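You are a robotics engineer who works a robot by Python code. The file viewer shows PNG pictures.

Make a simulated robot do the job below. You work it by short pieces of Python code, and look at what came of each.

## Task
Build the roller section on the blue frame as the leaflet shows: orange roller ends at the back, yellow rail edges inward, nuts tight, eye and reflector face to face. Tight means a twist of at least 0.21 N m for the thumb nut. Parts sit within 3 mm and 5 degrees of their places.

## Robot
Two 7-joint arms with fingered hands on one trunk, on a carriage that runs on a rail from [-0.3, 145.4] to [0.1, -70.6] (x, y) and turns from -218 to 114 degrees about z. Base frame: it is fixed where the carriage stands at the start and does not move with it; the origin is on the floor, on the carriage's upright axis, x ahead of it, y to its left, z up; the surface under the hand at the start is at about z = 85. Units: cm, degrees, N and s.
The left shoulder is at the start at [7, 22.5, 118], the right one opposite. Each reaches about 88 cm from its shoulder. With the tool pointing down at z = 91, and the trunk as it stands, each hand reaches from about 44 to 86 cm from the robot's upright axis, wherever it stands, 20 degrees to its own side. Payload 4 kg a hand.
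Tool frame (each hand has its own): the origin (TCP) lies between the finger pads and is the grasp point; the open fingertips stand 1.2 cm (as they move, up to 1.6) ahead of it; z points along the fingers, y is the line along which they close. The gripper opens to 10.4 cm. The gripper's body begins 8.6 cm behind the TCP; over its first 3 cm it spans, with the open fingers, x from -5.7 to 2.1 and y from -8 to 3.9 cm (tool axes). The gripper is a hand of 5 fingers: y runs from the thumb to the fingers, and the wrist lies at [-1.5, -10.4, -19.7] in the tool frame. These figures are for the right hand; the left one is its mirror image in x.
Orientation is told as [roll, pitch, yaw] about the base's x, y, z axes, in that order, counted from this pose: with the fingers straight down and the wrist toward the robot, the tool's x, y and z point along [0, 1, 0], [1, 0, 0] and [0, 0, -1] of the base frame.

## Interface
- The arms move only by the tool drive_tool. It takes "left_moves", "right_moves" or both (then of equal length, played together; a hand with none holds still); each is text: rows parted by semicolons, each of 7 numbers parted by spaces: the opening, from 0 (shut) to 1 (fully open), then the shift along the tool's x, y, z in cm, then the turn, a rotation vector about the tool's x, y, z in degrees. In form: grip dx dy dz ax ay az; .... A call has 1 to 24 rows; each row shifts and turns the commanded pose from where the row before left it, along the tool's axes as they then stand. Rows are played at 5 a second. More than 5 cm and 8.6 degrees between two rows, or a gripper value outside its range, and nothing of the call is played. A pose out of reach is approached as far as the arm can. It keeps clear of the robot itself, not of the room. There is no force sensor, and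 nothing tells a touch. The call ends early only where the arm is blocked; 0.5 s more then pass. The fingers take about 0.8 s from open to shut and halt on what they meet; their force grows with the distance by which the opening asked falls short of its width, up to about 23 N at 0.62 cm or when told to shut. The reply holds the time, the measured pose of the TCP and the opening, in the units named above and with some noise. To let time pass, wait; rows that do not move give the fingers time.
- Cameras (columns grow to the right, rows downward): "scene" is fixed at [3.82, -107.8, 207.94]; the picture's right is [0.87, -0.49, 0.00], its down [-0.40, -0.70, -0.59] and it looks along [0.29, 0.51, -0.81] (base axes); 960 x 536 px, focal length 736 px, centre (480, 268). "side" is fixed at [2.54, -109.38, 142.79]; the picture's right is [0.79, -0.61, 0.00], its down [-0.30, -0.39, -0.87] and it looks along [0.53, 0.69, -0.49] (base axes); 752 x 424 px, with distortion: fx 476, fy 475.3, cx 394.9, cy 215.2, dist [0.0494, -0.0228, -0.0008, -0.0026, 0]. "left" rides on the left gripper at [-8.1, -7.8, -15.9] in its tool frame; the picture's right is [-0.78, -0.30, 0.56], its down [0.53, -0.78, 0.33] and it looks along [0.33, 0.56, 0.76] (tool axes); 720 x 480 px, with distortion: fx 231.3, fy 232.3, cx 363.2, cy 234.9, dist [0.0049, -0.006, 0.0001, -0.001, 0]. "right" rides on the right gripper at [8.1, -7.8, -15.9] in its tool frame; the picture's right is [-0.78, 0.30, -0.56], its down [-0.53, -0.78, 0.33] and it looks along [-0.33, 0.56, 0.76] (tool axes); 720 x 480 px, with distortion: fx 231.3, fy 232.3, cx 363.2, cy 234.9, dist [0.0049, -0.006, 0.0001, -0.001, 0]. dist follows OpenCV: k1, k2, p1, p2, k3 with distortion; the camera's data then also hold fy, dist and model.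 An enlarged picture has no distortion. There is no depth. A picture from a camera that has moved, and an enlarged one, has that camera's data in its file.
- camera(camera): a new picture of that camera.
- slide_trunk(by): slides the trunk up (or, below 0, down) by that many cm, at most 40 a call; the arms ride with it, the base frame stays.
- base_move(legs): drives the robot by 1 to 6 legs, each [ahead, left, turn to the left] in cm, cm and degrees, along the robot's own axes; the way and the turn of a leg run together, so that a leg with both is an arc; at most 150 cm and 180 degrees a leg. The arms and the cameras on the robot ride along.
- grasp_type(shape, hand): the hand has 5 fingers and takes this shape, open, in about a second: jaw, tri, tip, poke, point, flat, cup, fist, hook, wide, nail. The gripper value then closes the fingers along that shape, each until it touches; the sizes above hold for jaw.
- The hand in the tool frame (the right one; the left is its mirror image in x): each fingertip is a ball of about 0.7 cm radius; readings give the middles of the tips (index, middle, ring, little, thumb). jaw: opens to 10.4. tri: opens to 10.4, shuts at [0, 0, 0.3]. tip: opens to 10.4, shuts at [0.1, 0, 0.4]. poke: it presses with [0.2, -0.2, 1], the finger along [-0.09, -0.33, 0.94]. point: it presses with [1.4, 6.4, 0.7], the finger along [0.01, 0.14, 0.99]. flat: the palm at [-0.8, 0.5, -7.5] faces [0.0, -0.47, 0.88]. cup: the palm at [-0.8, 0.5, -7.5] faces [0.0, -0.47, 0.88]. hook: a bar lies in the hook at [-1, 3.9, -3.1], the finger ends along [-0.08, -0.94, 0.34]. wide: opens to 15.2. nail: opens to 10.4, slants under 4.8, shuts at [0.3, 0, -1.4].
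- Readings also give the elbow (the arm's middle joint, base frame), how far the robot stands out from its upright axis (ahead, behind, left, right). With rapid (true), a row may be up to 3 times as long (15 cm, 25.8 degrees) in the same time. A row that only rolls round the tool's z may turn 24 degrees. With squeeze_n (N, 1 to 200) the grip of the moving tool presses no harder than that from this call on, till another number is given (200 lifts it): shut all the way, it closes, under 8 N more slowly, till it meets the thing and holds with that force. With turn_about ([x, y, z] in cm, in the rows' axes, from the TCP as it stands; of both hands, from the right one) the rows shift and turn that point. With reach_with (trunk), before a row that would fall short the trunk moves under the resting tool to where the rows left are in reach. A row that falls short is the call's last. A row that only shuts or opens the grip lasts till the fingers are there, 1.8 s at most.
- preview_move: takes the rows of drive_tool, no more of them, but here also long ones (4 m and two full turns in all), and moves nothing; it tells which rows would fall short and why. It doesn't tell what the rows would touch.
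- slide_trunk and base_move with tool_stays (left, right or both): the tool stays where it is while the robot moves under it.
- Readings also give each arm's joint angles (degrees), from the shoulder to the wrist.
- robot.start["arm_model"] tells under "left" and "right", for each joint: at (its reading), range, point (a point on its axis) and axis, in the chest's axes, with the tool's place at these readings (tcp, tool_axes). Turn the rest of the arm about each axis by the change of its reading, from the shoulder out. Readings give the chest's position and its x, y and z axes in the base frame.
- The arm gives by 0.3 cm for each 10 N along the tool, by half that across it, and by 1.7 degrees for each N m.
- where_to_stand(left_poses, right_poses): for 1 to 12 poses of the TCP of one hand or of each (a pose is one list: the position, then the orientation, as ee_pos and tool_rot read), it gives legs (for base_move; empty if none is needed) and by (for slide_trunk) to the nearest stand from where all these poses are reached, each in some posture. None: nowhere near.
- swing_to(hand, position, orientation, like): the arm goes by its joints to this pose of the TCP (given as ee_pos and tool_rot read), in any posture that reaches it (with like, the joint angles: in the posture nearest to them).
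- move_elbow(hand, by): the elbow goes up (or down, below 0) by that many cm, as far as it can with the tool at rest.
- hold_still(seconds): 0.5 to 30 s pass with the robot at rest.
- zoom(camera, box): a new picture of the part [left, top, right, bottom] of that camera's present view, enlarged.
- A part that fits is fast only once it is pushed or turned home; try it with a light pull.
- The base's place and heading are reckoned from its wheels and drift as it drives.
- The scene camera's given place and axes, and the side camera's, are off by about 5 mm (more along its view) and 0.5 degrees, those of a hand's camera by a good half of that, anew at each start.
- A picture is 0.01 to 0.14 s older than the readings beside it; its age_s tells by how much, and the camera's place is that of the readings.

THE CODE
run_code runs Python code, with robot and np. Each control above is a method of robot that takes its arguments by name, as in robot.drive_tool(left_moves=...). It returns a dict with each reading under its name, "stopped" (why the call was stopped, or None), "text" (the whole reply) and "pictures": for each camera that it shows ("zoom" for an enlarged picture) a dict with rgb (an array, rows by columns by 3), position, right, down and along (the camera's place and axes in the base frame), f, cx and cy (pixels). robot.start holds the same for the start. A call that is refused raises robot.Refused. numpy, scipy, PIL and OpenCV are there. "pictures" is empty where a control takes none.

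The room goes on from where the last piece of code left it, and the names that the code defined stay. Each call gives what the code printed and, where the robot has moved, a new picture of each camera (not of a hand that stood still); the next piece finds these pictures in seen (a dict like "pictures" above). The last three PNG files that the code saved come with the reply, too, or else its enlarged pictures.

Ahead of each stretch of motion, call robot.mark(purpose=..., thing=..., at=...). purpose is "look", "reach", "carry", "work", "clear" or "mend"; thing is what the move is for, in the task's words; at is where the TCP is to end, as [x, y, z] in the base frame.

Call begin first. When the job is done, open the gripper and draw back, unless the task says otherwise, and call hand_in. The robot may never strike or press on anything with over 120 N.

Request:
begin()

```text
The code runs in /workdir/runs/start0.
time: 0.0
left_ee_pos: [55.89, -2.47, 114.25]
left_tool_rot: [0.0, 0.1, -0.1]
left_finger_gap: 10.36
left_shape: jaw
left_fingertips: [[-0.58, 5.84, 0.31], [1.11, 5.94, 0.39], [2.83, 5.98, 0.01], [4.29, 5.67, -1.85], [-0.01, -5.92, 0.19]]
left_joint angles: [92.4, 11.6, -65.0, 94.5, 56.0, -106.7, 70.1]
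left_elbow: [40.79, 27.65, 120.17]
right_ee_pos: [34.74, -40.47, 123.85]
right_tool_rot: [0.1, 0.0, 0.0]
right_finger_gap: 10.38
right_shape: jaw
right_fingertips: [[0.52, 5.84, 0.28], [-1.12, 5.84, 0.41], [-2.73, 5.88, 0.08], [-4.34, 5.76, -1.86], [0.05, -5.83, 0.29]]
right_joint angles: [48.3, 95.2, 4.4, 120.1, 102.5, -100.9, 31.0]
right_elbow: [5.86, -55.98, 121.61]
trunk travel left (down, up): [-67.5, 26.5]
robot x, y, heading: [-0.11, -0.07, -0.1]
stands out: [63.4, 22.8, 167.4, 92.7]
chest position: [0.06, -0.12, 118.08]
chest axes: [[1.0, 0.0, 0.0], [0.0, 1.0, 0.0], [0.0, 0.0, 1.0]]
at 0 s; pictures: scene, right, left, side
```

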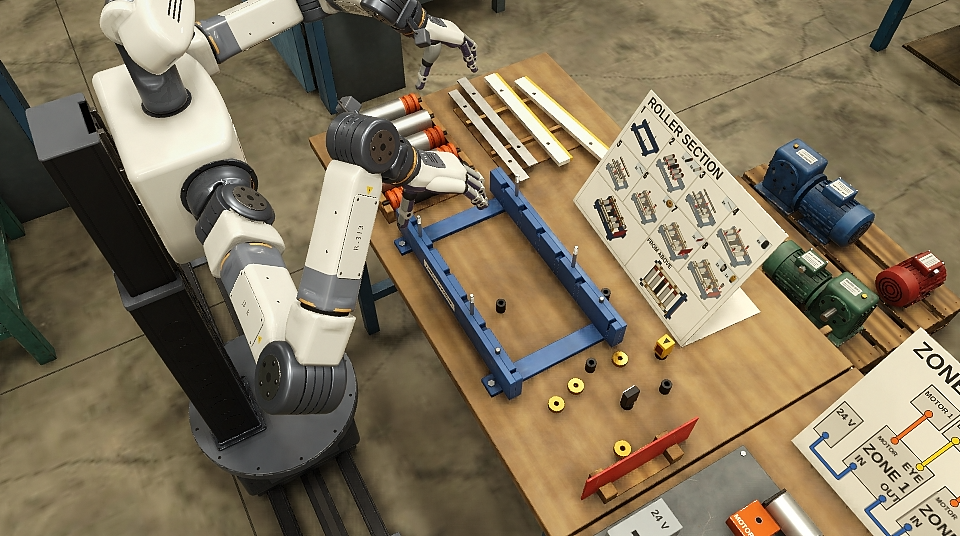

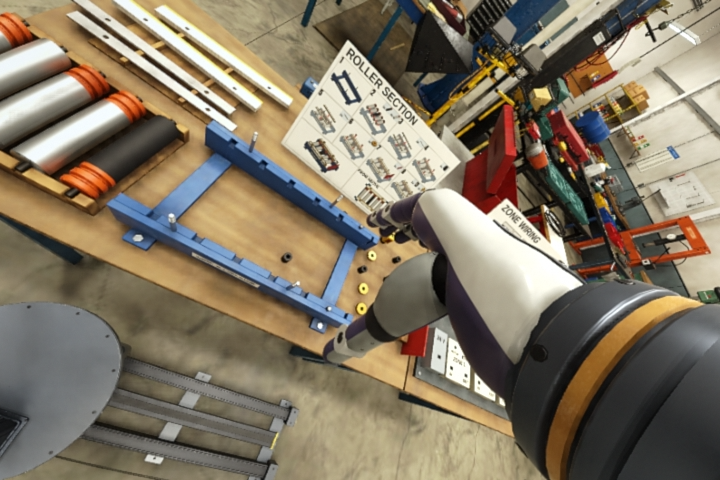

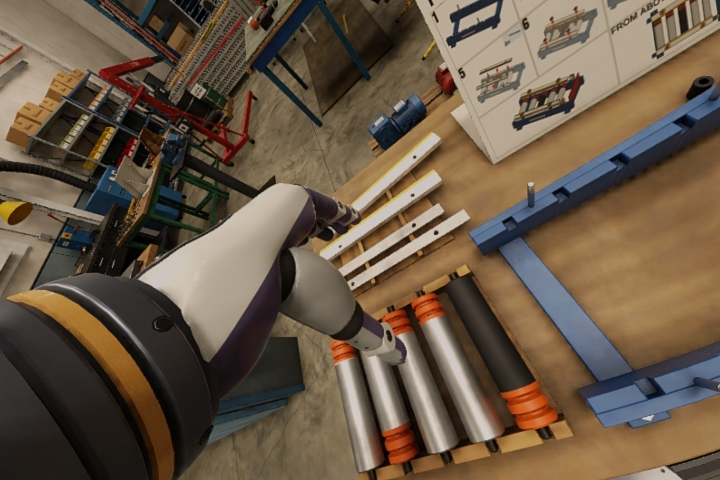

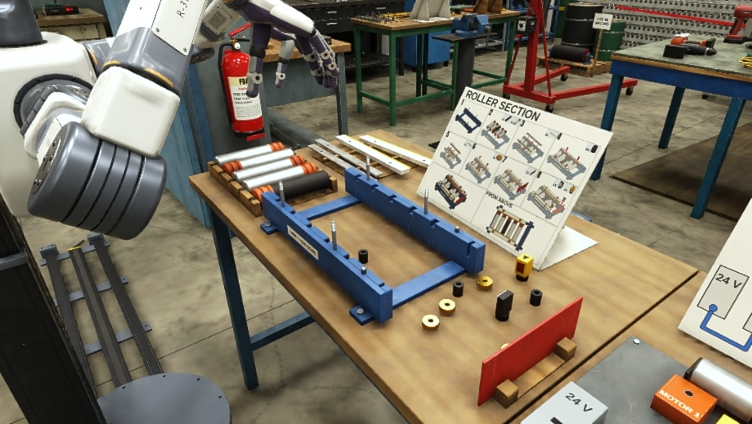

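```python
import cv2, json
from PIL import Image
def save(p,name): Image.fromarray(p['rgb']).save(name)
print({k:(v if k!='pictures' else None) for k,v in robot.start.items() if k not in('text',)})
r=robot.zoom(camera='scene',box=[565,80,795,350]); save(r['pictures']['zoom'],'z1.png')
print({k:v for k,v in r['pictures']['zoom'].items() if k!='rgb'}, r['pictures']['zoom']['rgb'].shape)
r=robot.zoom(camera='side',box=[410,80,620,275]); save(r['pictures']['zoom'],'z2.png')
r=robot.zoom(camera='right',box=[275,35,465,225]); save(r['pictures']['zoom'],'z3.png')
```

```text
{'stopped': None, 'time': 0.0, 'left_ee_pos': [55.89, -2.47, 114.25], 'left_tool_rot': [0.0, 0.1, -0.1], 'left_finger_gap': 10.36, 'left_shape': 'jaw', 'left_fingertips': [[-0.58, 5.84, 0.31], [1.11, 5.94, 0.39], [2.83, 5.98, 0.01], [4.29, 5.67, -1.85], [-0.01, -5.92, 0.19]], 'left_joint angles': [92.4, 11.6, -65.0, 94.5, 56.0, -106.7, 70.1], 'left_elbow': [40.79, 27.65, 120.17], 'right_ee_pos': [34.74, -40.47, 123.85], 'right_tool_rot': [0.1, 0.0, 0.0], 'right_finger_gap': 10.38, 'right_shape': 'jaw', 'right_fingertips': [[0.52, 5.84, 0.28], [-1.12, 5.84, 0.41], [-2.73, 5.88, 0.08], [-4.34, 5.76, -1.86], [0.05, -5.83, 0.29]], 'right_joint angles': [48.3, 95.2, 4.4, 120.1, 102.5, -100.9, 31.0], 'right_elbow': [5.86, -55.98, 121.61], 'trunk travel left (down, up)': [-67.5, 26.5], 'robot x, y, heading': [-0.11, -0.07, -0.1], 'stands out': [63.4, 22.8, 167.4, 92.7], 'chest position': [0.06, -0.12, 118.08], 'chest axes': [[1.0, 0.0, 0.0], [0.0, 1.0, 0.0], [0.0, 0.0, 1.0]], 'pictures': None, 'arm_model': {'left': {'at': [92.37, 11.63, -64.97, 94.52, 56.01, -106.71, 70.12], 'range': [[-66.0, 170.0], [-23.0, 147.0], [-147.0, 147.0], [2.0, 144.0], [-164.0, 164.0], [-115.0, 115.0], [-172.0, 172.0]], 'point': [[7.0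, 15.5, 0.0], [7.0, 22.5, 0.0], [16.98, 24.55, 0.41], [40.6, 27.58, 2.24], [43.47, 18.62, 6.75], [45.37, -0.98, 16.01], [48.68, -0.98, 11.62]], 'axis': [[0.0, -1.0, 0.0], [-0.0414, 0.0, 0.9991], [-0.9786, -0.2015, -0.0406], [0.1227, -0.4144, -0.9018], [-0.0874, 0.9006, -0.4258], [-0.7511, -0.3403, -0.5657], [-0.6016, 0.0, 0.7988]], 'slides': [False, False, False, False, False, False, False], 'tcp': [55.81, -2.48, -3.71], 'tool_axes': [[-0.0003, 1.0, -0.0002], [1.0, 0.0003, -0.0002], [-0.0002, -0.0002, -1.0]]}, 'right': {'at': [48.32, 95.21, 4.39, 120.08, 102.48, -100.91, 30.97], 'range': [[-66.0, 170.0], [-23.0, 147.0], [-147.0, 147.0], [2.0, 144.0], [-164.0, 164.0], [-115.0, 115.0], [-172.0, 172.0]], 'point': [[7.0, -15.5, 0.0], [7.0, -22.5, 0.0], [6.3, -32.66, 0.62], [5.9, -56.35, 3.64], [12.11, -52.89, 11.28], [24.26, -41.9, 25.6], [27.58, -41.9, 21.21]], 'axis': [[0.0, -1.0, 0.0], [-0.665, 0.0, -0.7469], [-0.0678, -0.9959, 0.0604], [-0.7925, 0.0906, 0.6031], [0.5585, 0.5051, 0.658], [0.4106, -0.8576, 0.3099], [0.602, -0.0003, -0.7985]], 'slides': [False, False, False, False, False, False, False], 'tcp': [34.71, -40.4, 5.88], 'tool_axes': [[0.0004, 1.0, 0.0], [1.0, -0.0004, 0.0003], [0.0003, 0.0, -1.0]]}}}
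{'position': array([   3.82, -107.8 ,  207.94]), 'right': array([ 0.8711, -0.4912,  0.    ]), 'down': array([-0.3975, -0.7049, -0.5874]), 'along': array([ 0.2885,  0.5116, -0.8093]), 'f': 1461.7, 'cx': 83.0, 'cy': 373.2, 'age_s': 0.015} (536, 960, 3)
at 0 s; pictures: z1.png, z2.png, z3.png
```

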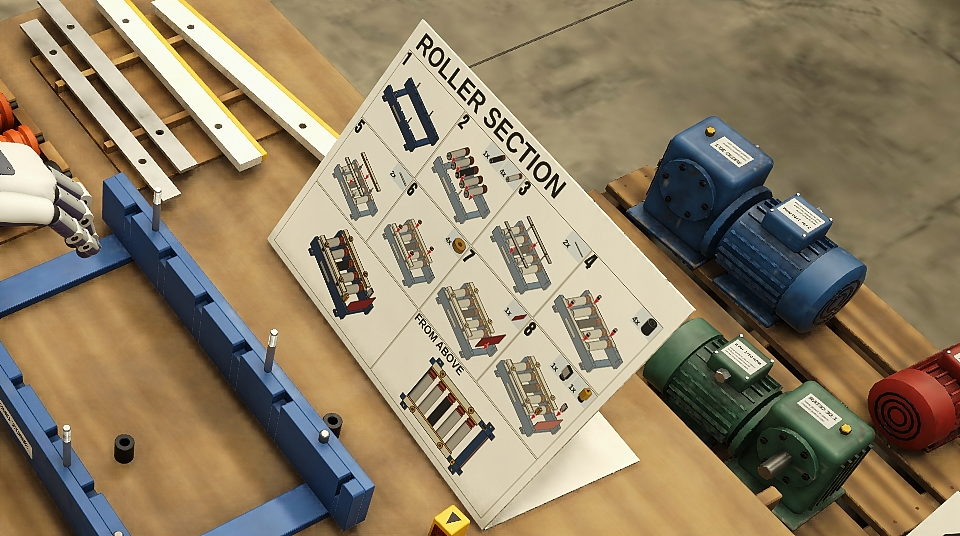

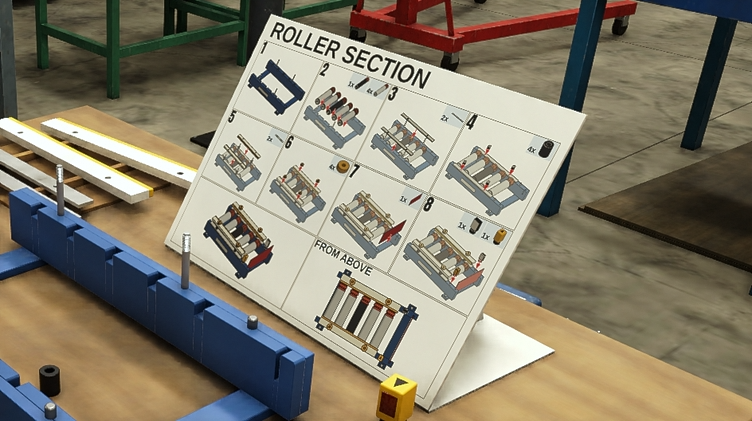

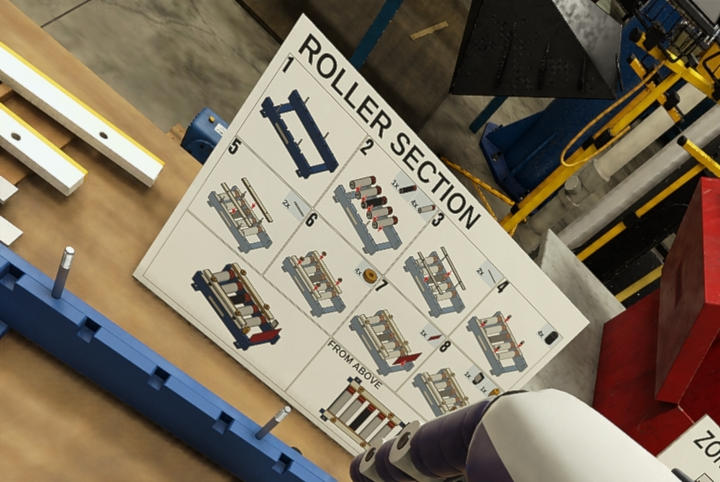

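```python
def zoom(cam,box):
    return robot.zoom(camera=cam,box=list(map(float,box)))['pictures']['zoom']
def proj(p,P):
    P=np.asarray(P,float); d=P-np.asarray(p['position'])
    x=d@np.asarray(p['right']); y=d@np.asarray(p['down']); z=d@np.asarray(p['along'])
    xn,yn=x/z,y/z
    if p.get('dist') is not None:
        k1,k2,p1,p2,k3=p['dist']; r2=xn*xn+yn*yn; s=1+k1*r2+k2*r2**2+k3*r2**3
        xn,yn=xn*s+2*p1*xn*yn+p2*(r2+2*xn*xn), yn*s+p1*(r2+2*yn*yn)+2*p2*xn*yn
    return np.stack([p['cx']+p['f']*xn, p['cy']+p.get('fy',p['f'])*yn],-1)
def ray(p,u,v):
    if p.get('dist') is not None:
        K=np.array([[p['f'],0,p['cx']],[0,p.get('fy',p['f']),p['cy']],[0,0,1.]])
        xn,yn=cv2.undistortPoints(np.array([[[u,v]]],float),K,np.array(p['dist'],float))[0,0]
    else: xn,yn=(u-p['cx'])/p['f'],(v-p['cy'])/p['f']
    d=xn*np.asarray(p['right'])+yn*np.asarray(p['down'])+np.asarray(p['along'])
    return np.asarray(p['position'],float),d/np.linalg.norm(d)
def onz(p,u,v,z):
    o,d=ray(p,u,v); return o+d*(z-o[2])/d[2]
def tri(*obs):
    A=np.zeros((3,3));b=np.zeros(3);rs=[]
    for p,u,v in obs:
        o,d=ray(p,u,v); M=np.eye(3)-np.outer(d,d); A+=M;b+=M@o;rs.append((o,M))
    X=np.linalg.solve(A,b); return X,[round(float(np.linalg.norm(M@(X-o))),2) for o,M in rs]
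np.set_printoptions(precision=2,suppress=True,linewidth=160)
S0=robot.start['pictures']
print({k:{a:b for a,b in v.items() if a!='rgb'} for k,v in S0.items()})
za=zoom('side',[440,100,565,170]); save(za,'z1.png')
zb=zoom('side',[470,130,595,200]); save(zb,'z2.png')
zc=zoom('side',[430,165,580,255]); save(zc,'z3.png')
```

```text
{'scene': {'position': array([   3.82, -107.8 ,  207.94]), 'right': array([ 0.87, -0.49,  0.  ]), 'down': array([-0.4 , -0.7 , -0.59]), 'along': array([ 0.29,  0.51, -0.81]), 'f': 736.3, 'cx': 480.0, 'cy': 268.0, 'age_s': 0.015}, 'right': {'position': array([ 26.95, -32.35, 139.82]), 'right': array([ 0.3 , -0.78,  0.56]), 'down': array([-0.78, -0.53, -0.33]), 'along': array([ 0.56, -0.33, -0.76]), 'f': 231.3, 'cx': 363.2, 'cy': 234.9, 'fy': 232.3, 'dist': array([ 0.  , -0.01,  0.  , -0.  ,  0.  ]), 'model': 'radial', 'age_s': 0.047}, 'left': {'position': array([ 47.86, -10.6 , 130.2 ]), 'right': array([-0.3 , -0.78, -0.56]), 'down': array([-0.78,  0.54, -0.33]), 'along': array([ 0.56,  0.33, -0.76]), 'f': 231.3, 'cx': 363.2, 'cy': 234.9, 'fy': 232.3, 'dist': array([ 0.  , -0.01,  0.  , -0.  ,  0.  ]), 'model': 'radial', 'age_s': 0.035}, 'side': {'position': array([   2.54, -109.38,  142.79]), 'right': array([ 0.79, -0.61,  0.  ]), 'down': array([-0.3 , -0.39, -0.87]), 'along': array([ 0.53,  0.69, -0.49]), 'f': 476.0, 'cx': 394.9, 'cy': 215.2, 'fy': 475.3, 'dist': array([ 0.05, -0.02, -0.  , -0.  ,  0.  ]), 'model': 'radial', 'age_s': 0.04}}
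at 0 s; pictures: z1.png, z2.png, z3.png
```

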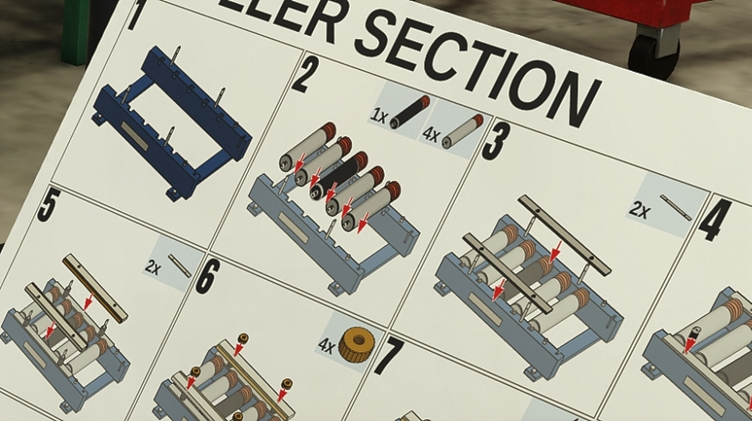

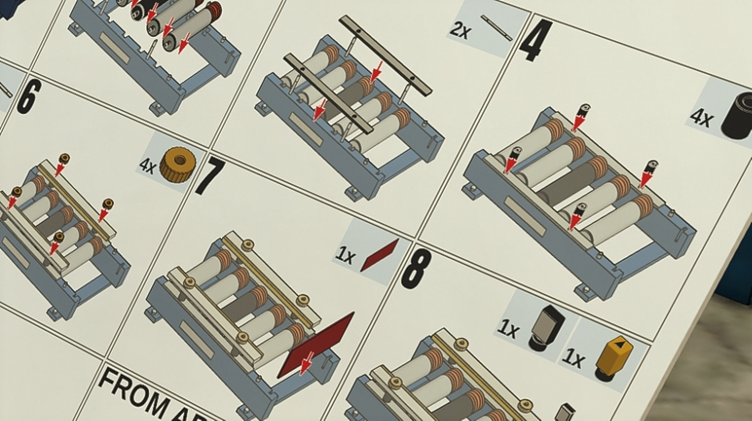

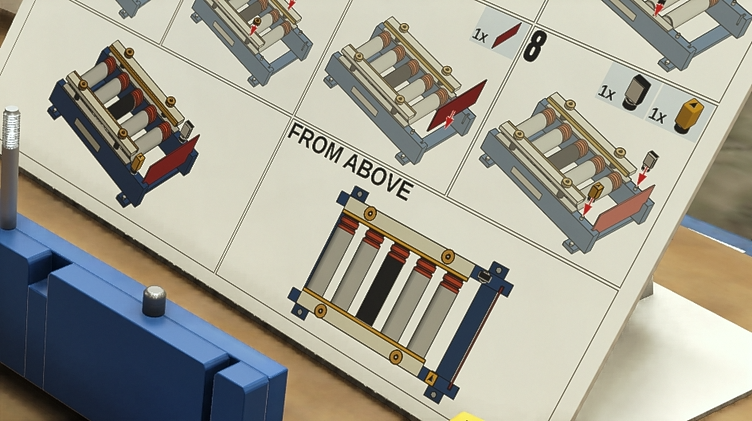

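```python
np.set_printoptions(precision=3,suppress=True,linewidth=160)
def mosaic(cam,G,scale=6,margin=4):
    """G: HxWx3 grid of 3D points; returns image sampled out of zoom tiles"""
    p=robot.camera(camera=cam)['pictures'][cam]
    H,W=p['rgb'].shape[:2]
    uv=proj(p,G)
    u0,v0=np.clip(uv.reshape(-1,2).min(0),0,None); u1,v1=np.minimum(uv.reshape(-1,2).max(0),[W,H])
    tw,th=W/scale,H/scale
    out=np.zeros(G.shape[:2]+(3,),np.uint8); best=np.full(G.shape[:2],-1e9)
    nu=max(1,int(np.ceil((u1-u0)/(tw*.85)))); nv=max(1,int(np.ceil((v1-v0)/(th*.85))))
    for i in range(nu):
        for j in range(nv):
            cu=u0+(i+.5)*(u1-u0)/nu; cv=v0+(j+.5)*(v1-v0)/nv
            cu=np.clip(cu,tw/2,W-tw/2); cv=np.clip(cv,th/2,H-th/2)
            if not ((abs(uv[...,0]-cu)<tw/2)&(abs(uv[...,1]-cv)<th/2)).any(): continue
            z=zoom(cam,[cu-tw/2,cv-th/2,cu+tw/2,cv+th/2])
            q=proj(z,G).astype(np.float32); h,w=z['rgb'].shape[:2]
            sc=np.minimum(np.minimum(q[...,0],w-1-q[...,0]),np.minimum(q[...,1],h-1-q[...,1]))
            im=cv2.remap(z['rgb'],q[...,0]-.5,q[...,1]-.5,cv2.INTER_CUBIC)
            m=(sc>best)&(sc>0); out[m]=im[m]; best[m]=sc[m]
    return out
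sc=S0['scene']; sd=S0['side']
TL,e=tri((sc,652,90),(sd,466,86)); print(TL,e)
TR,e=tri((sc,787,237),(sd,612,133)); print(TR,e)
BR,e=tri((sc,682,346),(sd,540,270)); print(BR,e)
BL,e=tri((sc,574,202),(sd,417,194)); print(BL,e)
a=np.linspace(0,1,1800)[None,:,None]; b=np.linspace(0,1,1300)[:,None,None]
G=(TL*(1-a)+TR*a)*(1-b)+(BL*(1-a)+BR*a)*b
im=mosaic('side',G); Image.fromarray(im).save('leaf.png')
im2=mosaic('scene',G); Image.fromarray(im2).save('leaf2.png')
```

```text
[ 87.469 -27.018 112.97 ] [0.07, 0.07]
[ 84.878 -67.01  112.806] [0.01, 0.01]
[ 70.79  -66.323  87.865] [0.18, 0.18]
[ 73.047 -26.425  87.666] [0.04, 0.04]
at 0 s; pictures: leaf.png, leaf2.png
```

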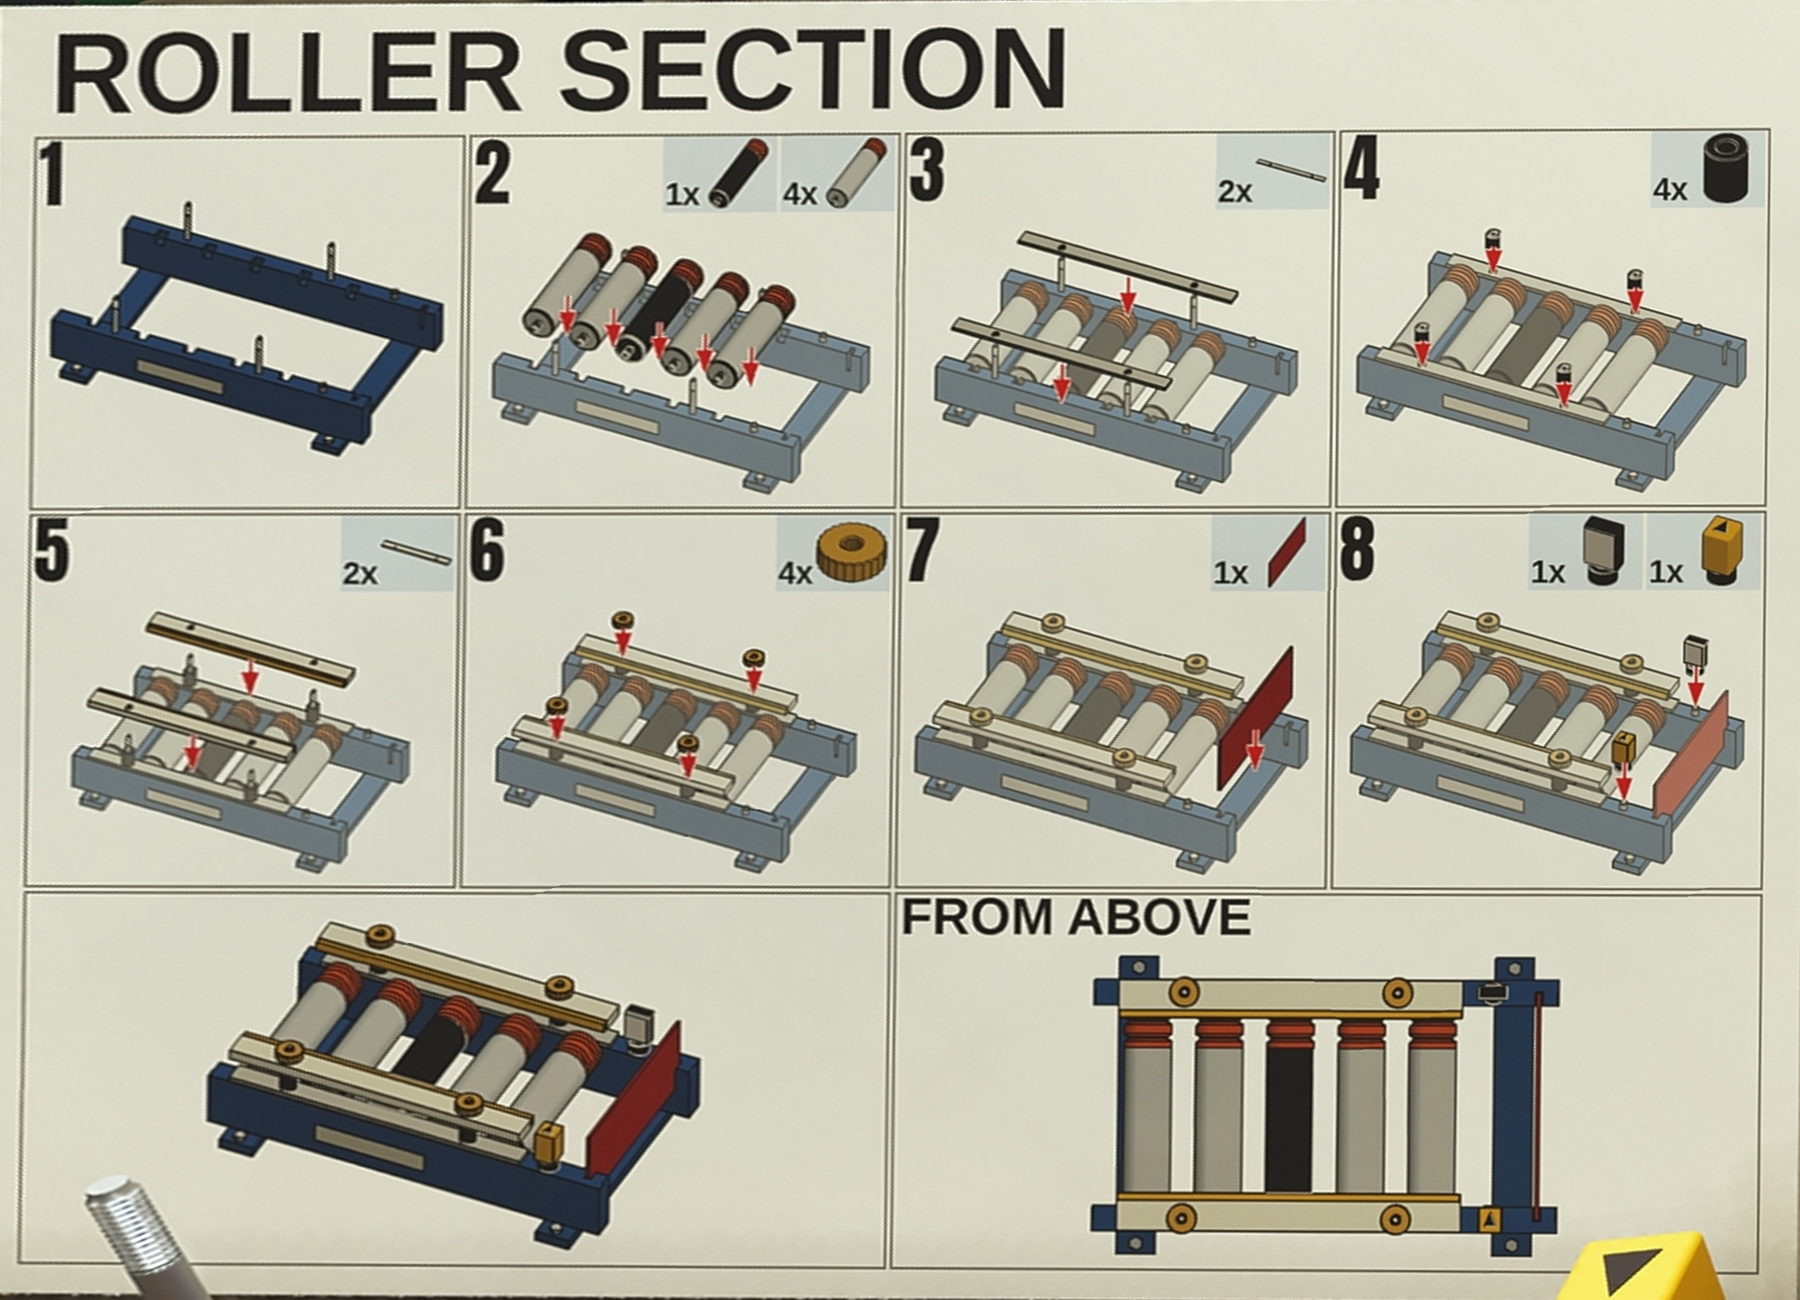

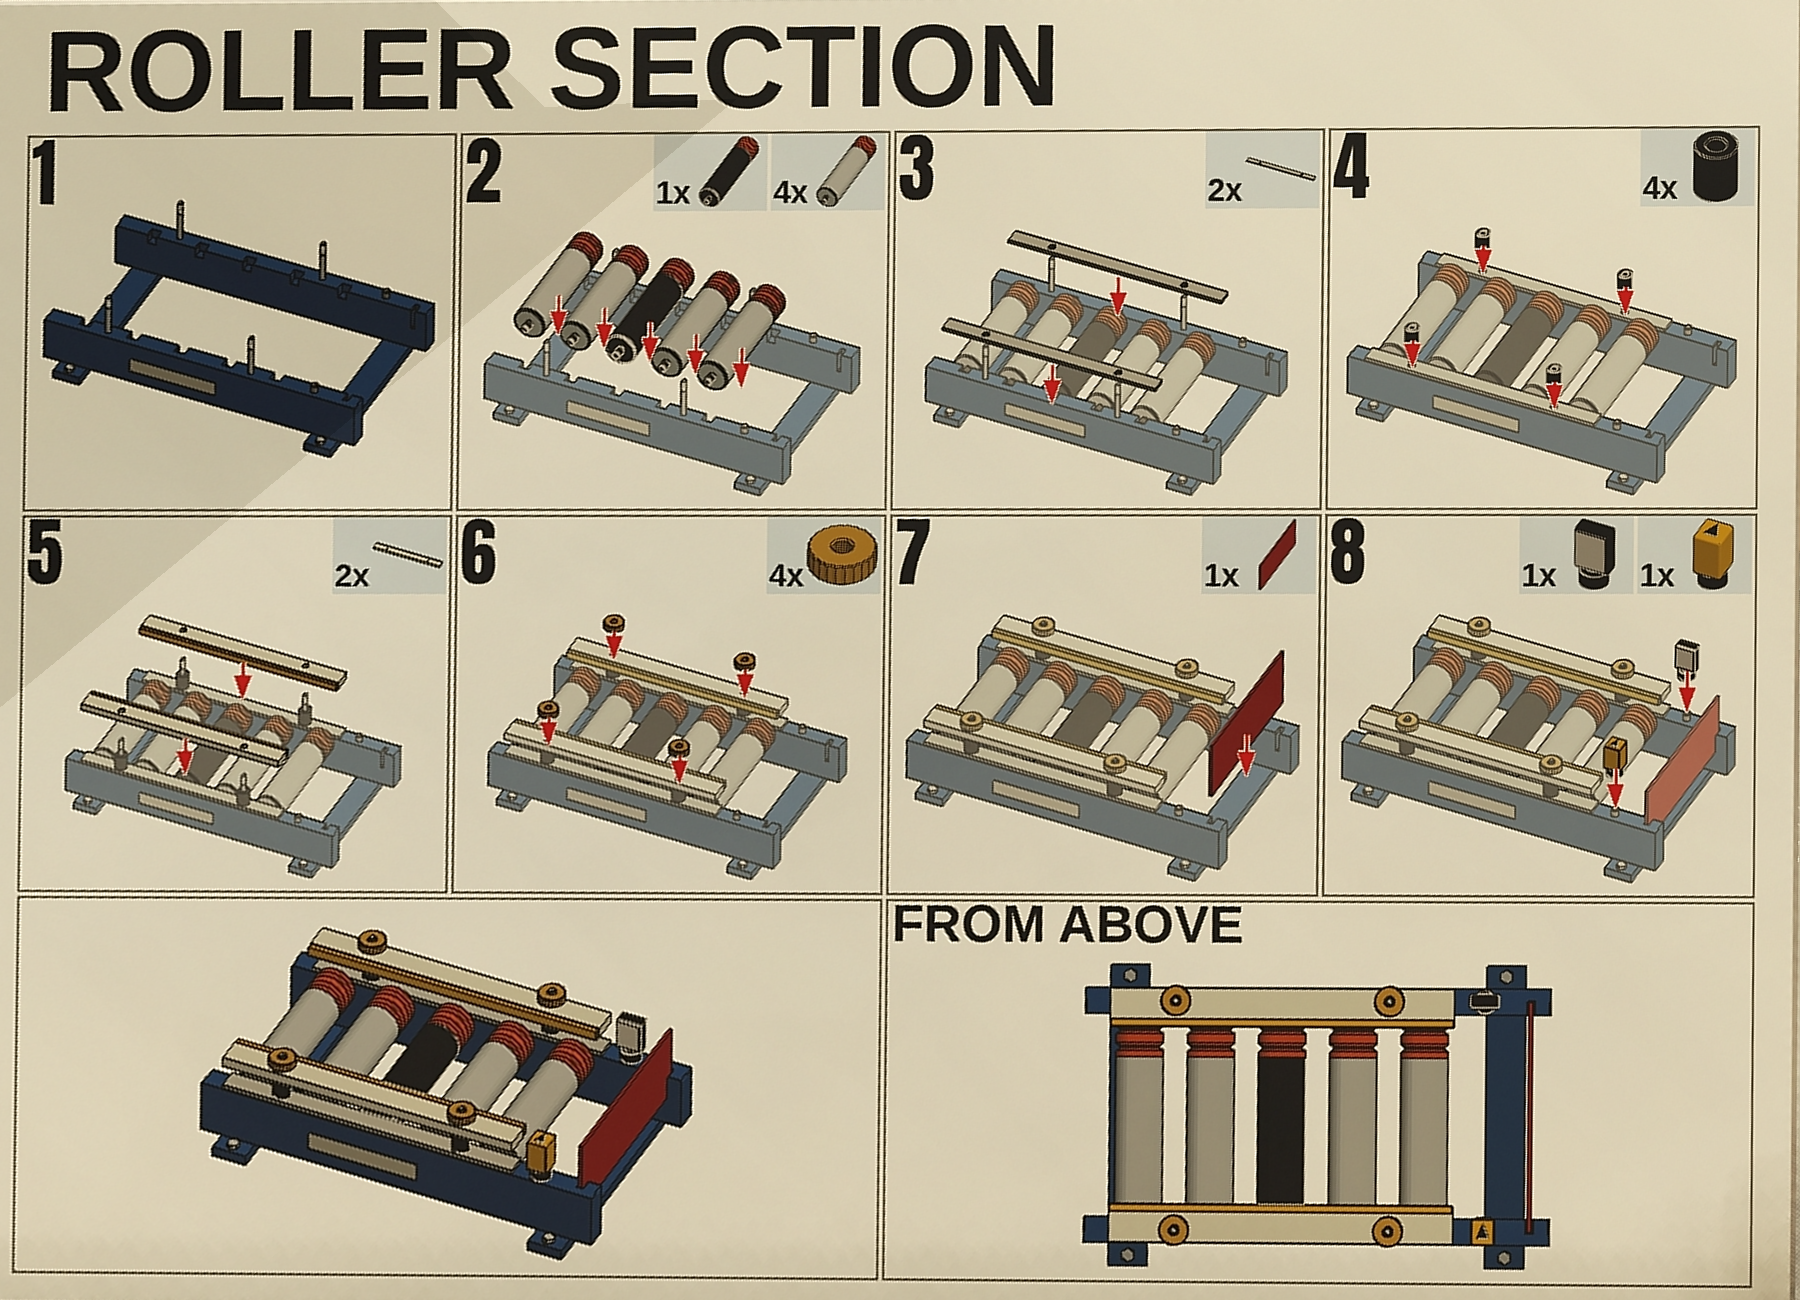

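```python
Z={}
def zs(cam,cu,cv,scale,name=None):
    W,H={'scene':(960,536),'side':(752,424)}.get(cam,(720,480))
    w,h=W/scale,H/scale
    cu=float(np.clip(cu,w/2,W-w/2)); cv=float(np.clip(cv,h/2,H-h/2))
    z=zoom(cam,[cu-w/2,cv-h/2,cu+w/2,cv+h/2])
    if name: Z[name]=z; save(z,name+'.png')
    return z
zs('scene',610,400,3,'a'); zs('side',490,320,3,'b'); zs('side',320,185,3,'c')
```

```text
at 0 s; pictures: a.png, b.png, c.png
```

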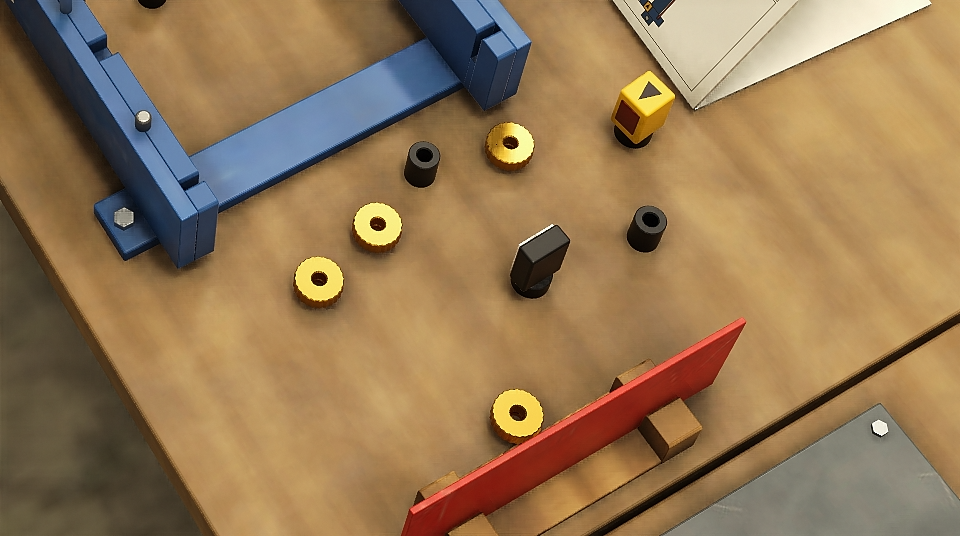

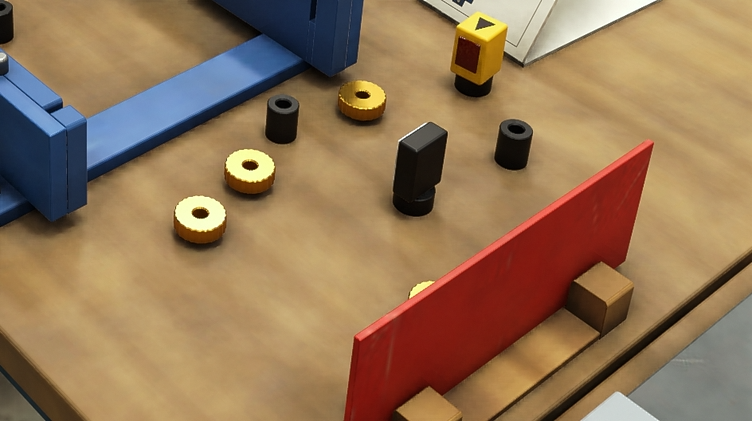

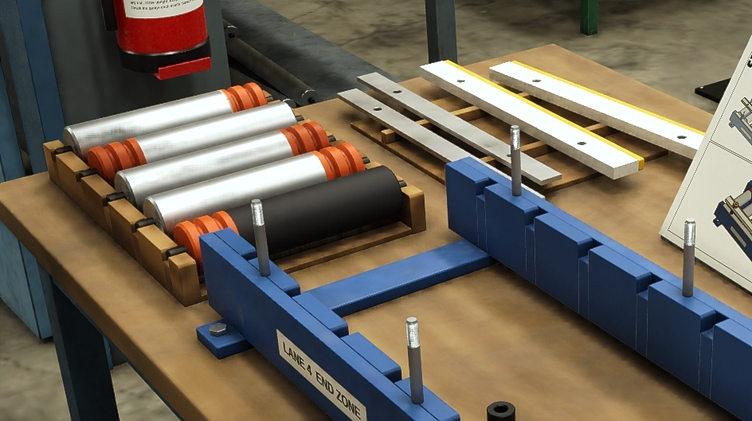

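```python
zs('left',440,380,2.5,'d'); zs('left',400,215,3,'e'); zs('right',235,225,2.2,'f')
```

```text
at 0 s; pictures: d.png, e.png, f.png
```

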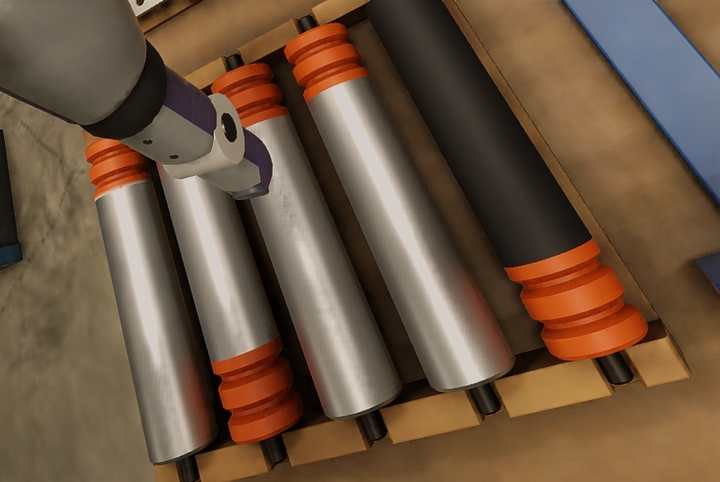

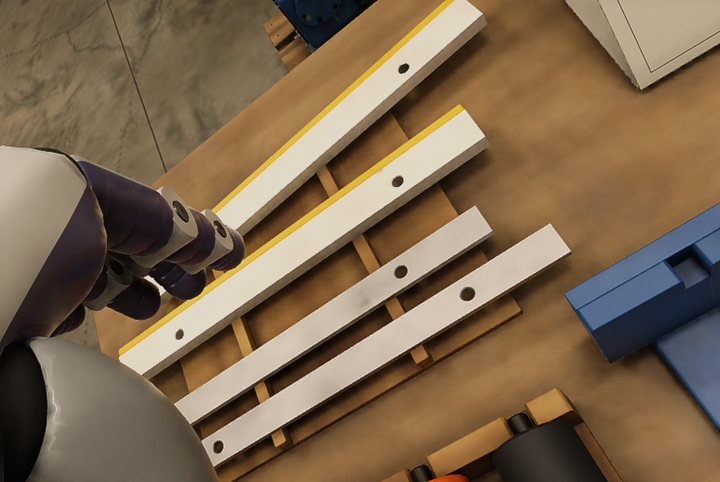

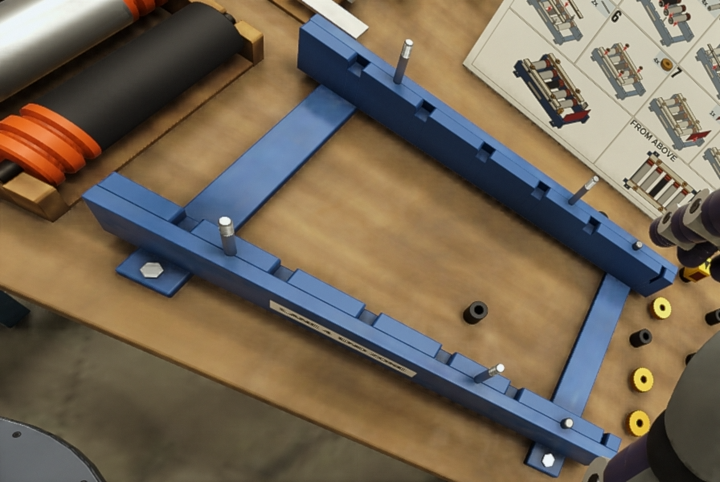

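```python
P={}
def T(n,*o):
    X,e=tri(*o); P[n]=X; print(n,X,e)
a,b,c,d,e,f=[Z[k] for k in 'abcdef']
L0=S0['left'];R0=S0['right']
T('sFL',(f,225,221),(c,256,202),(sc,419,217))
T('sFR',(f,499,368),(c,412,320),(sc,470,295))
T('sBL',(f,409,42),(c,514,127),(sc,517,177),(L0,531,184))
T('sBR',(f,595,179),(c,690,222),(sc,576,247))
T('pF',(f,568,423),(a,143,117))
T('pB',(f,639,244),(sc,602,307),(sd,468,232))
T('n1',(a,319,278),(b,200,213),(f,639,423))
T('n2',(a,377,223),(b,250,165),(f,643,379))
T('n3',(a,510,142),(b,362,94),(f,661,307))
T('n4',(a,518,412),(b,432,293))
T('sp1',(f,478,310),(c,501,410),(sc,501,302))
T('sp2',(a,424,154),(b,283,102),(f,645,336))
T('sp3',(a,650,218),(b,516,127))
T('sp4',(sc,606,291),(L0,703,82))
T('eye',(a,648,92),(b,482,24))
T('refl',(a,545,244),(b,423,136))
T('plF',(a,412,509),(b,357,338))
T('plB',(a,743,321),(b,650,142))
T('boltFL',(f,151,269),(c,218,327))
T('boltFR',(f,548,460),(a,124,216))
T('r1a',(e,397,181),(c,581,143))
T('r1b',(e,179,334),(c,460,81))
T('r2a',(e,403,68),(c,682,138))
T('b1b',(e,218,446),(c,377,109))
T('b2a',(e,401,272),(c,504,158))
```

```text
sFL [ 39.512 -20.558  97.973] [0.81, 0.44, 1.14]
sFR [ 39.469 -42.042  98.035] [0.65, 0.43, 1.01]
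sBL [ 62.115 -20.752  98.314] [0.94, 0.34, 1.66, 0.54]
sBR [ 62.176 -42.152  98.166] [0.83, 0.32, 1.11]
pF [ 39.697 -51.822  91.998] [0.67, 0.67]
pB [ 63.106 -52.68   91.807] [1.19, 2.17, 1.36]
n1 [ 45.426 -63.273  85.965] [0.97, 0.44, 0.6]
n2 [ 50.596 -61.904  86.   ] [1.05, 0.44, 0.67]
n3 [ 61.113 -61.167  86.001] [1.17, 0.48, 0.74]
n4 [ 48.54  -77.534  89.666] [0.04, 0.04]
sp1 [ 47.422 -39.72   86.843] [0.67, 0.39, 0.99]
sp2 [ 55.39  -59.688  87.112] [1.11, 0.49, 0.68]
sp3 [ 62.42  -71.717  89.968] [0.15, 0.15]
sp4 [ 66.785 -48.381  86.929] [0.72, 0.72]
eye [ 66.388 -65.614  92.29 ] [0.13, 0.13]
refl [ 54.933 -70.798  92.37 ] [0.15, 0.15]
plF [ 38.432 -80.873  95.832] [0.24, 0.24]
plB [ 59.877 -81.063  96.155] [0.13, 0.13]
boltFL [ 37.417 -15.23   86.229] [0.2, 0.2]
boltFR [ 37.194 -54.033  85.128] [0.63, 0.63]
r1a [79.471 -6.725 88.175] [0.25, 0.25]
r1b [79.388 14.859 88.142] [0.32, 0.32]
r2a [ 88.263 -11.58   88.1  ] [0.24, 0.24]
b1b [69.138 14.989 87.275] [0.3, 0.3]
b2a [72.882 -3.542 87.39 ] [0.58, 0.58]
at 0 s; pictures: none, as the robot has not moved
```

```python
from PIL import ImageDraw
SH={}
def cur(cam): return robot.camera(camera=cam)['pictures'][cam]
def sheet(name,cam,pts,cell=200,cols=6,scale=6,up=1.0,p=None):
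    """pts: dict name-> 3D point or pixel. crops around each; returns nothing; SH[name] keeps mapping"""
    p=p or cur(cam); cells=[]; n=len(pts); rows=(n+cols-1)//cols
    img=np.zeros((rows*cell,min(n,cols)*cell,3),np.uint8)
    for i,(k,X) in enumerate(pts.items()):
        uv=proj(p,X) if len(X)==3 else np.array(X,float)
        z=zs(cam,uv[0],uv[1],scale)
        o,dd=ray(p,*uv); q=proj(z,o+dd*50)
        x0,y0=q[0]-cell/2/up,q[1]-cell/2/up
        M=np.array([[1/up,0,x0+.5/up-.5],[0,1/up,y0+.5/up-.5]])
        cr=cv2.warpAffine(z['rgb'],M,(cell,cell),flags=cv2.INTER_CUBIC|cv2.WARP_INVERSE_MAP)
        r,c_=divmod(i,cols); img[r*cell:(r+1)*cell,c_*cell:(c_+1)*cell]=cr
        zz={a:b for a,b in z.items() if a!='rgb'}
        zz.update(f=z['f']*up,cx=(z['cx']-x0)*up+c_*cell,cy=(z['cy']-y0)*up+r*cell,cam=cam)
        cells.append((k,zz,r,c_))
    im=Image.fromarray(img); dr=ImageDraw.Draw(im)
    for k,zz,r,c_ in cells:
        dr.rectangle([c_*cell,r*cell,(c_+1)*cell,(r+1)*cell],outline=(255,255,255)); dr.text((c_*cell+3,r*cell+2),k,fill=(0,255,0))
    im.save(name+'.png'); SH[name]=dict(cells={k:zz for k,zz,r,c_ in cells},img=img)
sheet('s1','scene',{k:P[k] for k in ['sFL','sFR','sBL','sBR','pF','pB','n1','n2','n3','n4','sp1','sp2','sp3','sp4','boltFL','boltFR','r1a','r1b','r2a','b1b','b2a','plF','plB','eye']},up=1.3)
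sheet('s2','side',{k:P[k] for k in ['sFL','sFR','sBL','sBR','pF','pB','n1','n2','n3','refl','sp1','sp2','sp3','eye','boltFL','boltFR','r1a','r1b','r2a','b1b','b2a','plF','plB']},up=1.3)
sheet('s3','right',{k:P[k] for k in ['sFL','sFR','sBL','sBR','pF','pB','n1','n2','n3','sp1','sp2','boltFL','boltFR','r1a','r1b','r2a','b1b','b2a']},up=1.3)
```

```text
at 0 s; pictures: s1.png, s2.png, s3.png
```

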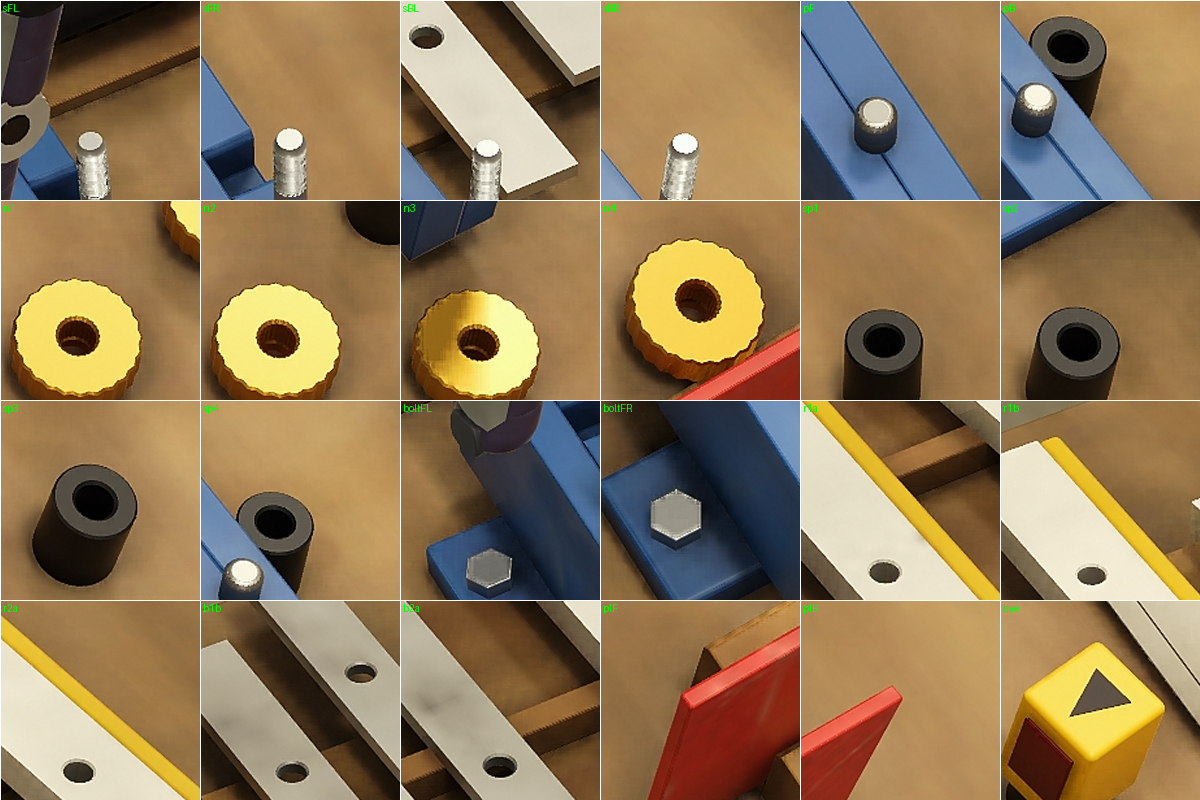

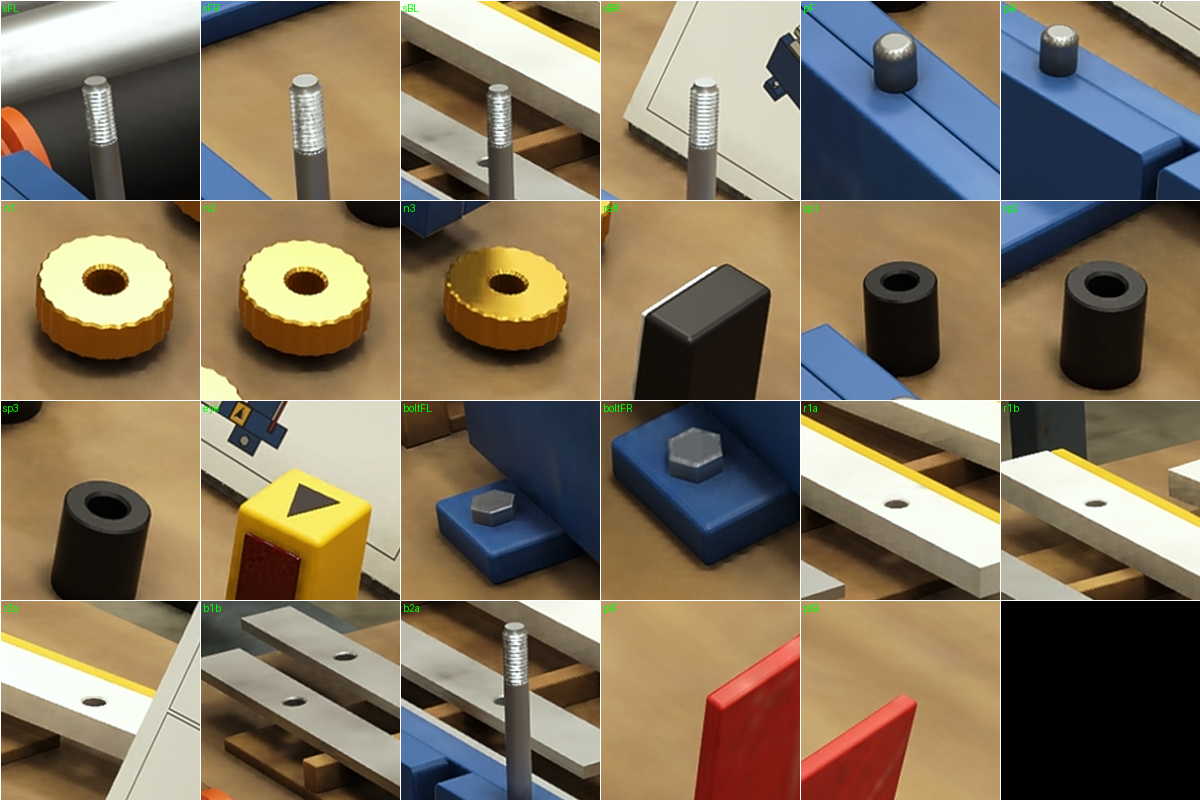

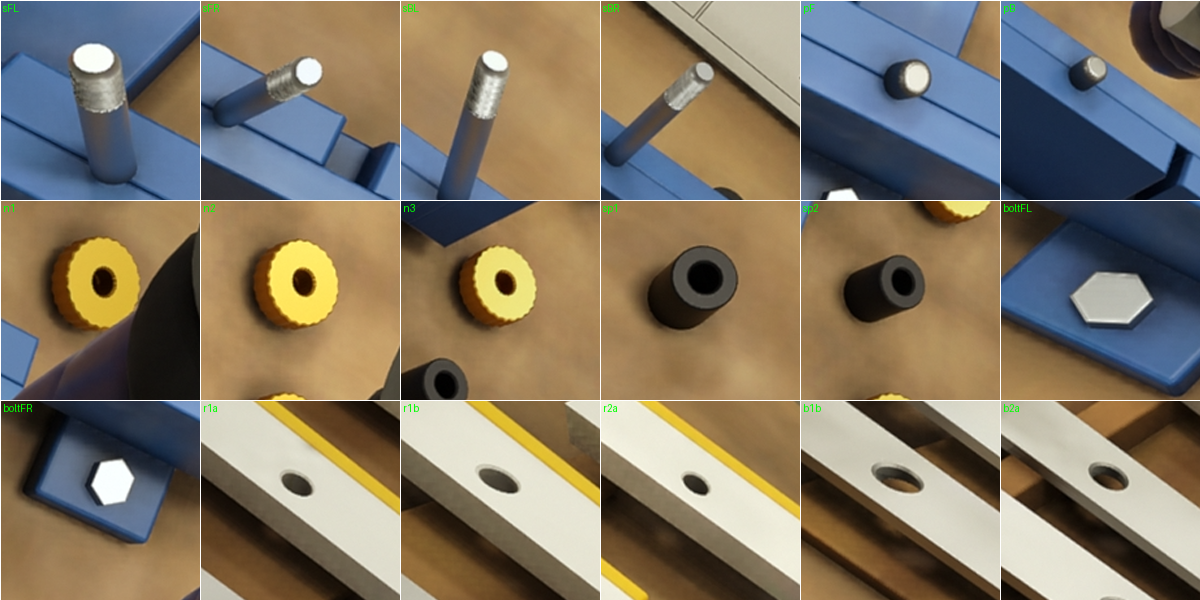

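```python
OBS=[]  # (view id, cam dict, name, u, v)
def add(sh,picks,view=None):
    cells=SH[sh]['cells']
    for k,v in picks.items():
        ck=v[2] if len(v)>2 else k
        OBS.append((view or sh,cells[ck],k,v[0],v[1]))
add('s1',dict(sFL=(90,140),sFR=(289,138),sBL=(486,148),sBR=(685,143),pF=(876,111),pB=(1037,96),n1=(77,335),n2=(278,338),n3=(478,342),n4=(698,300),sp1=(884,340),sp2=(1078,340),sp3=(95,498),sp4=(275,521),boltFL=(489,567),boltFR=(676,515),r1a=(884,572),r1b=(1091,575),r2a=(78,770),b1b=(292,772),b2a=(499,765),plF=(688,697),plB=(896,692),eye=(1070,716),b1a=(426,37,'sBL'),b2b=(360,672,'b1b')))
add('s2',dict(sFL=(95,79),sFR=(305,80),sBL=(498,88),sBR=(704,82),pF=(895,42),pB=(1058,32),n1=(104,279),n2=(305,280),n3=(507,282),sp1=(901,279),sp2=(1106,283),sp3=(107,505),eye=(287,517),boltFL=(493,502),boltFR=(695,444),r1a=(895,503),r1b=(1095,503),r2a=(93,702),b1b=(294,702),b2b=(344,656,'b1b'),plF=(714,698),plB=(910,699)))
add('s3',dict(sFL=(92,58),sFR=(309,70),sBL=(494,61),sBR=(704,71),pF=(915,77),pB=(1096,66),n1=(104,282),n2=(304,282),n3=(505,284),sp1=(705,277),sp2=(903,281),boltFL=(1112,297),boltFR=(113,482),r1a=(297,483),r1b=(499,479),r2a=(695,483),b1b=(897,477),b2a=(1108,476)))
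P['b1a']=onz(e,467,294,87.3); P['b2b']=np.array([73,18,87.3]); P['r2b']=np.array([87,10,88.1])
sheet('s4','left',{k:P[k] for k in ['sFL','sBL','sBR','sp4','boltFL','r1a','r1b','r2a','b1a','b1b','b2a','pB']},up=1.0)
sheet('s5','right',{k:P[k] for k in ['b1a','b2b','r2b','eye']},up=1.0)
sheet('s6','scene',{k:P[k] for k in ['r2b']},up=1.0)
```

```text
at 0 s; pictures: s4.png, s5.png, s6.png
```

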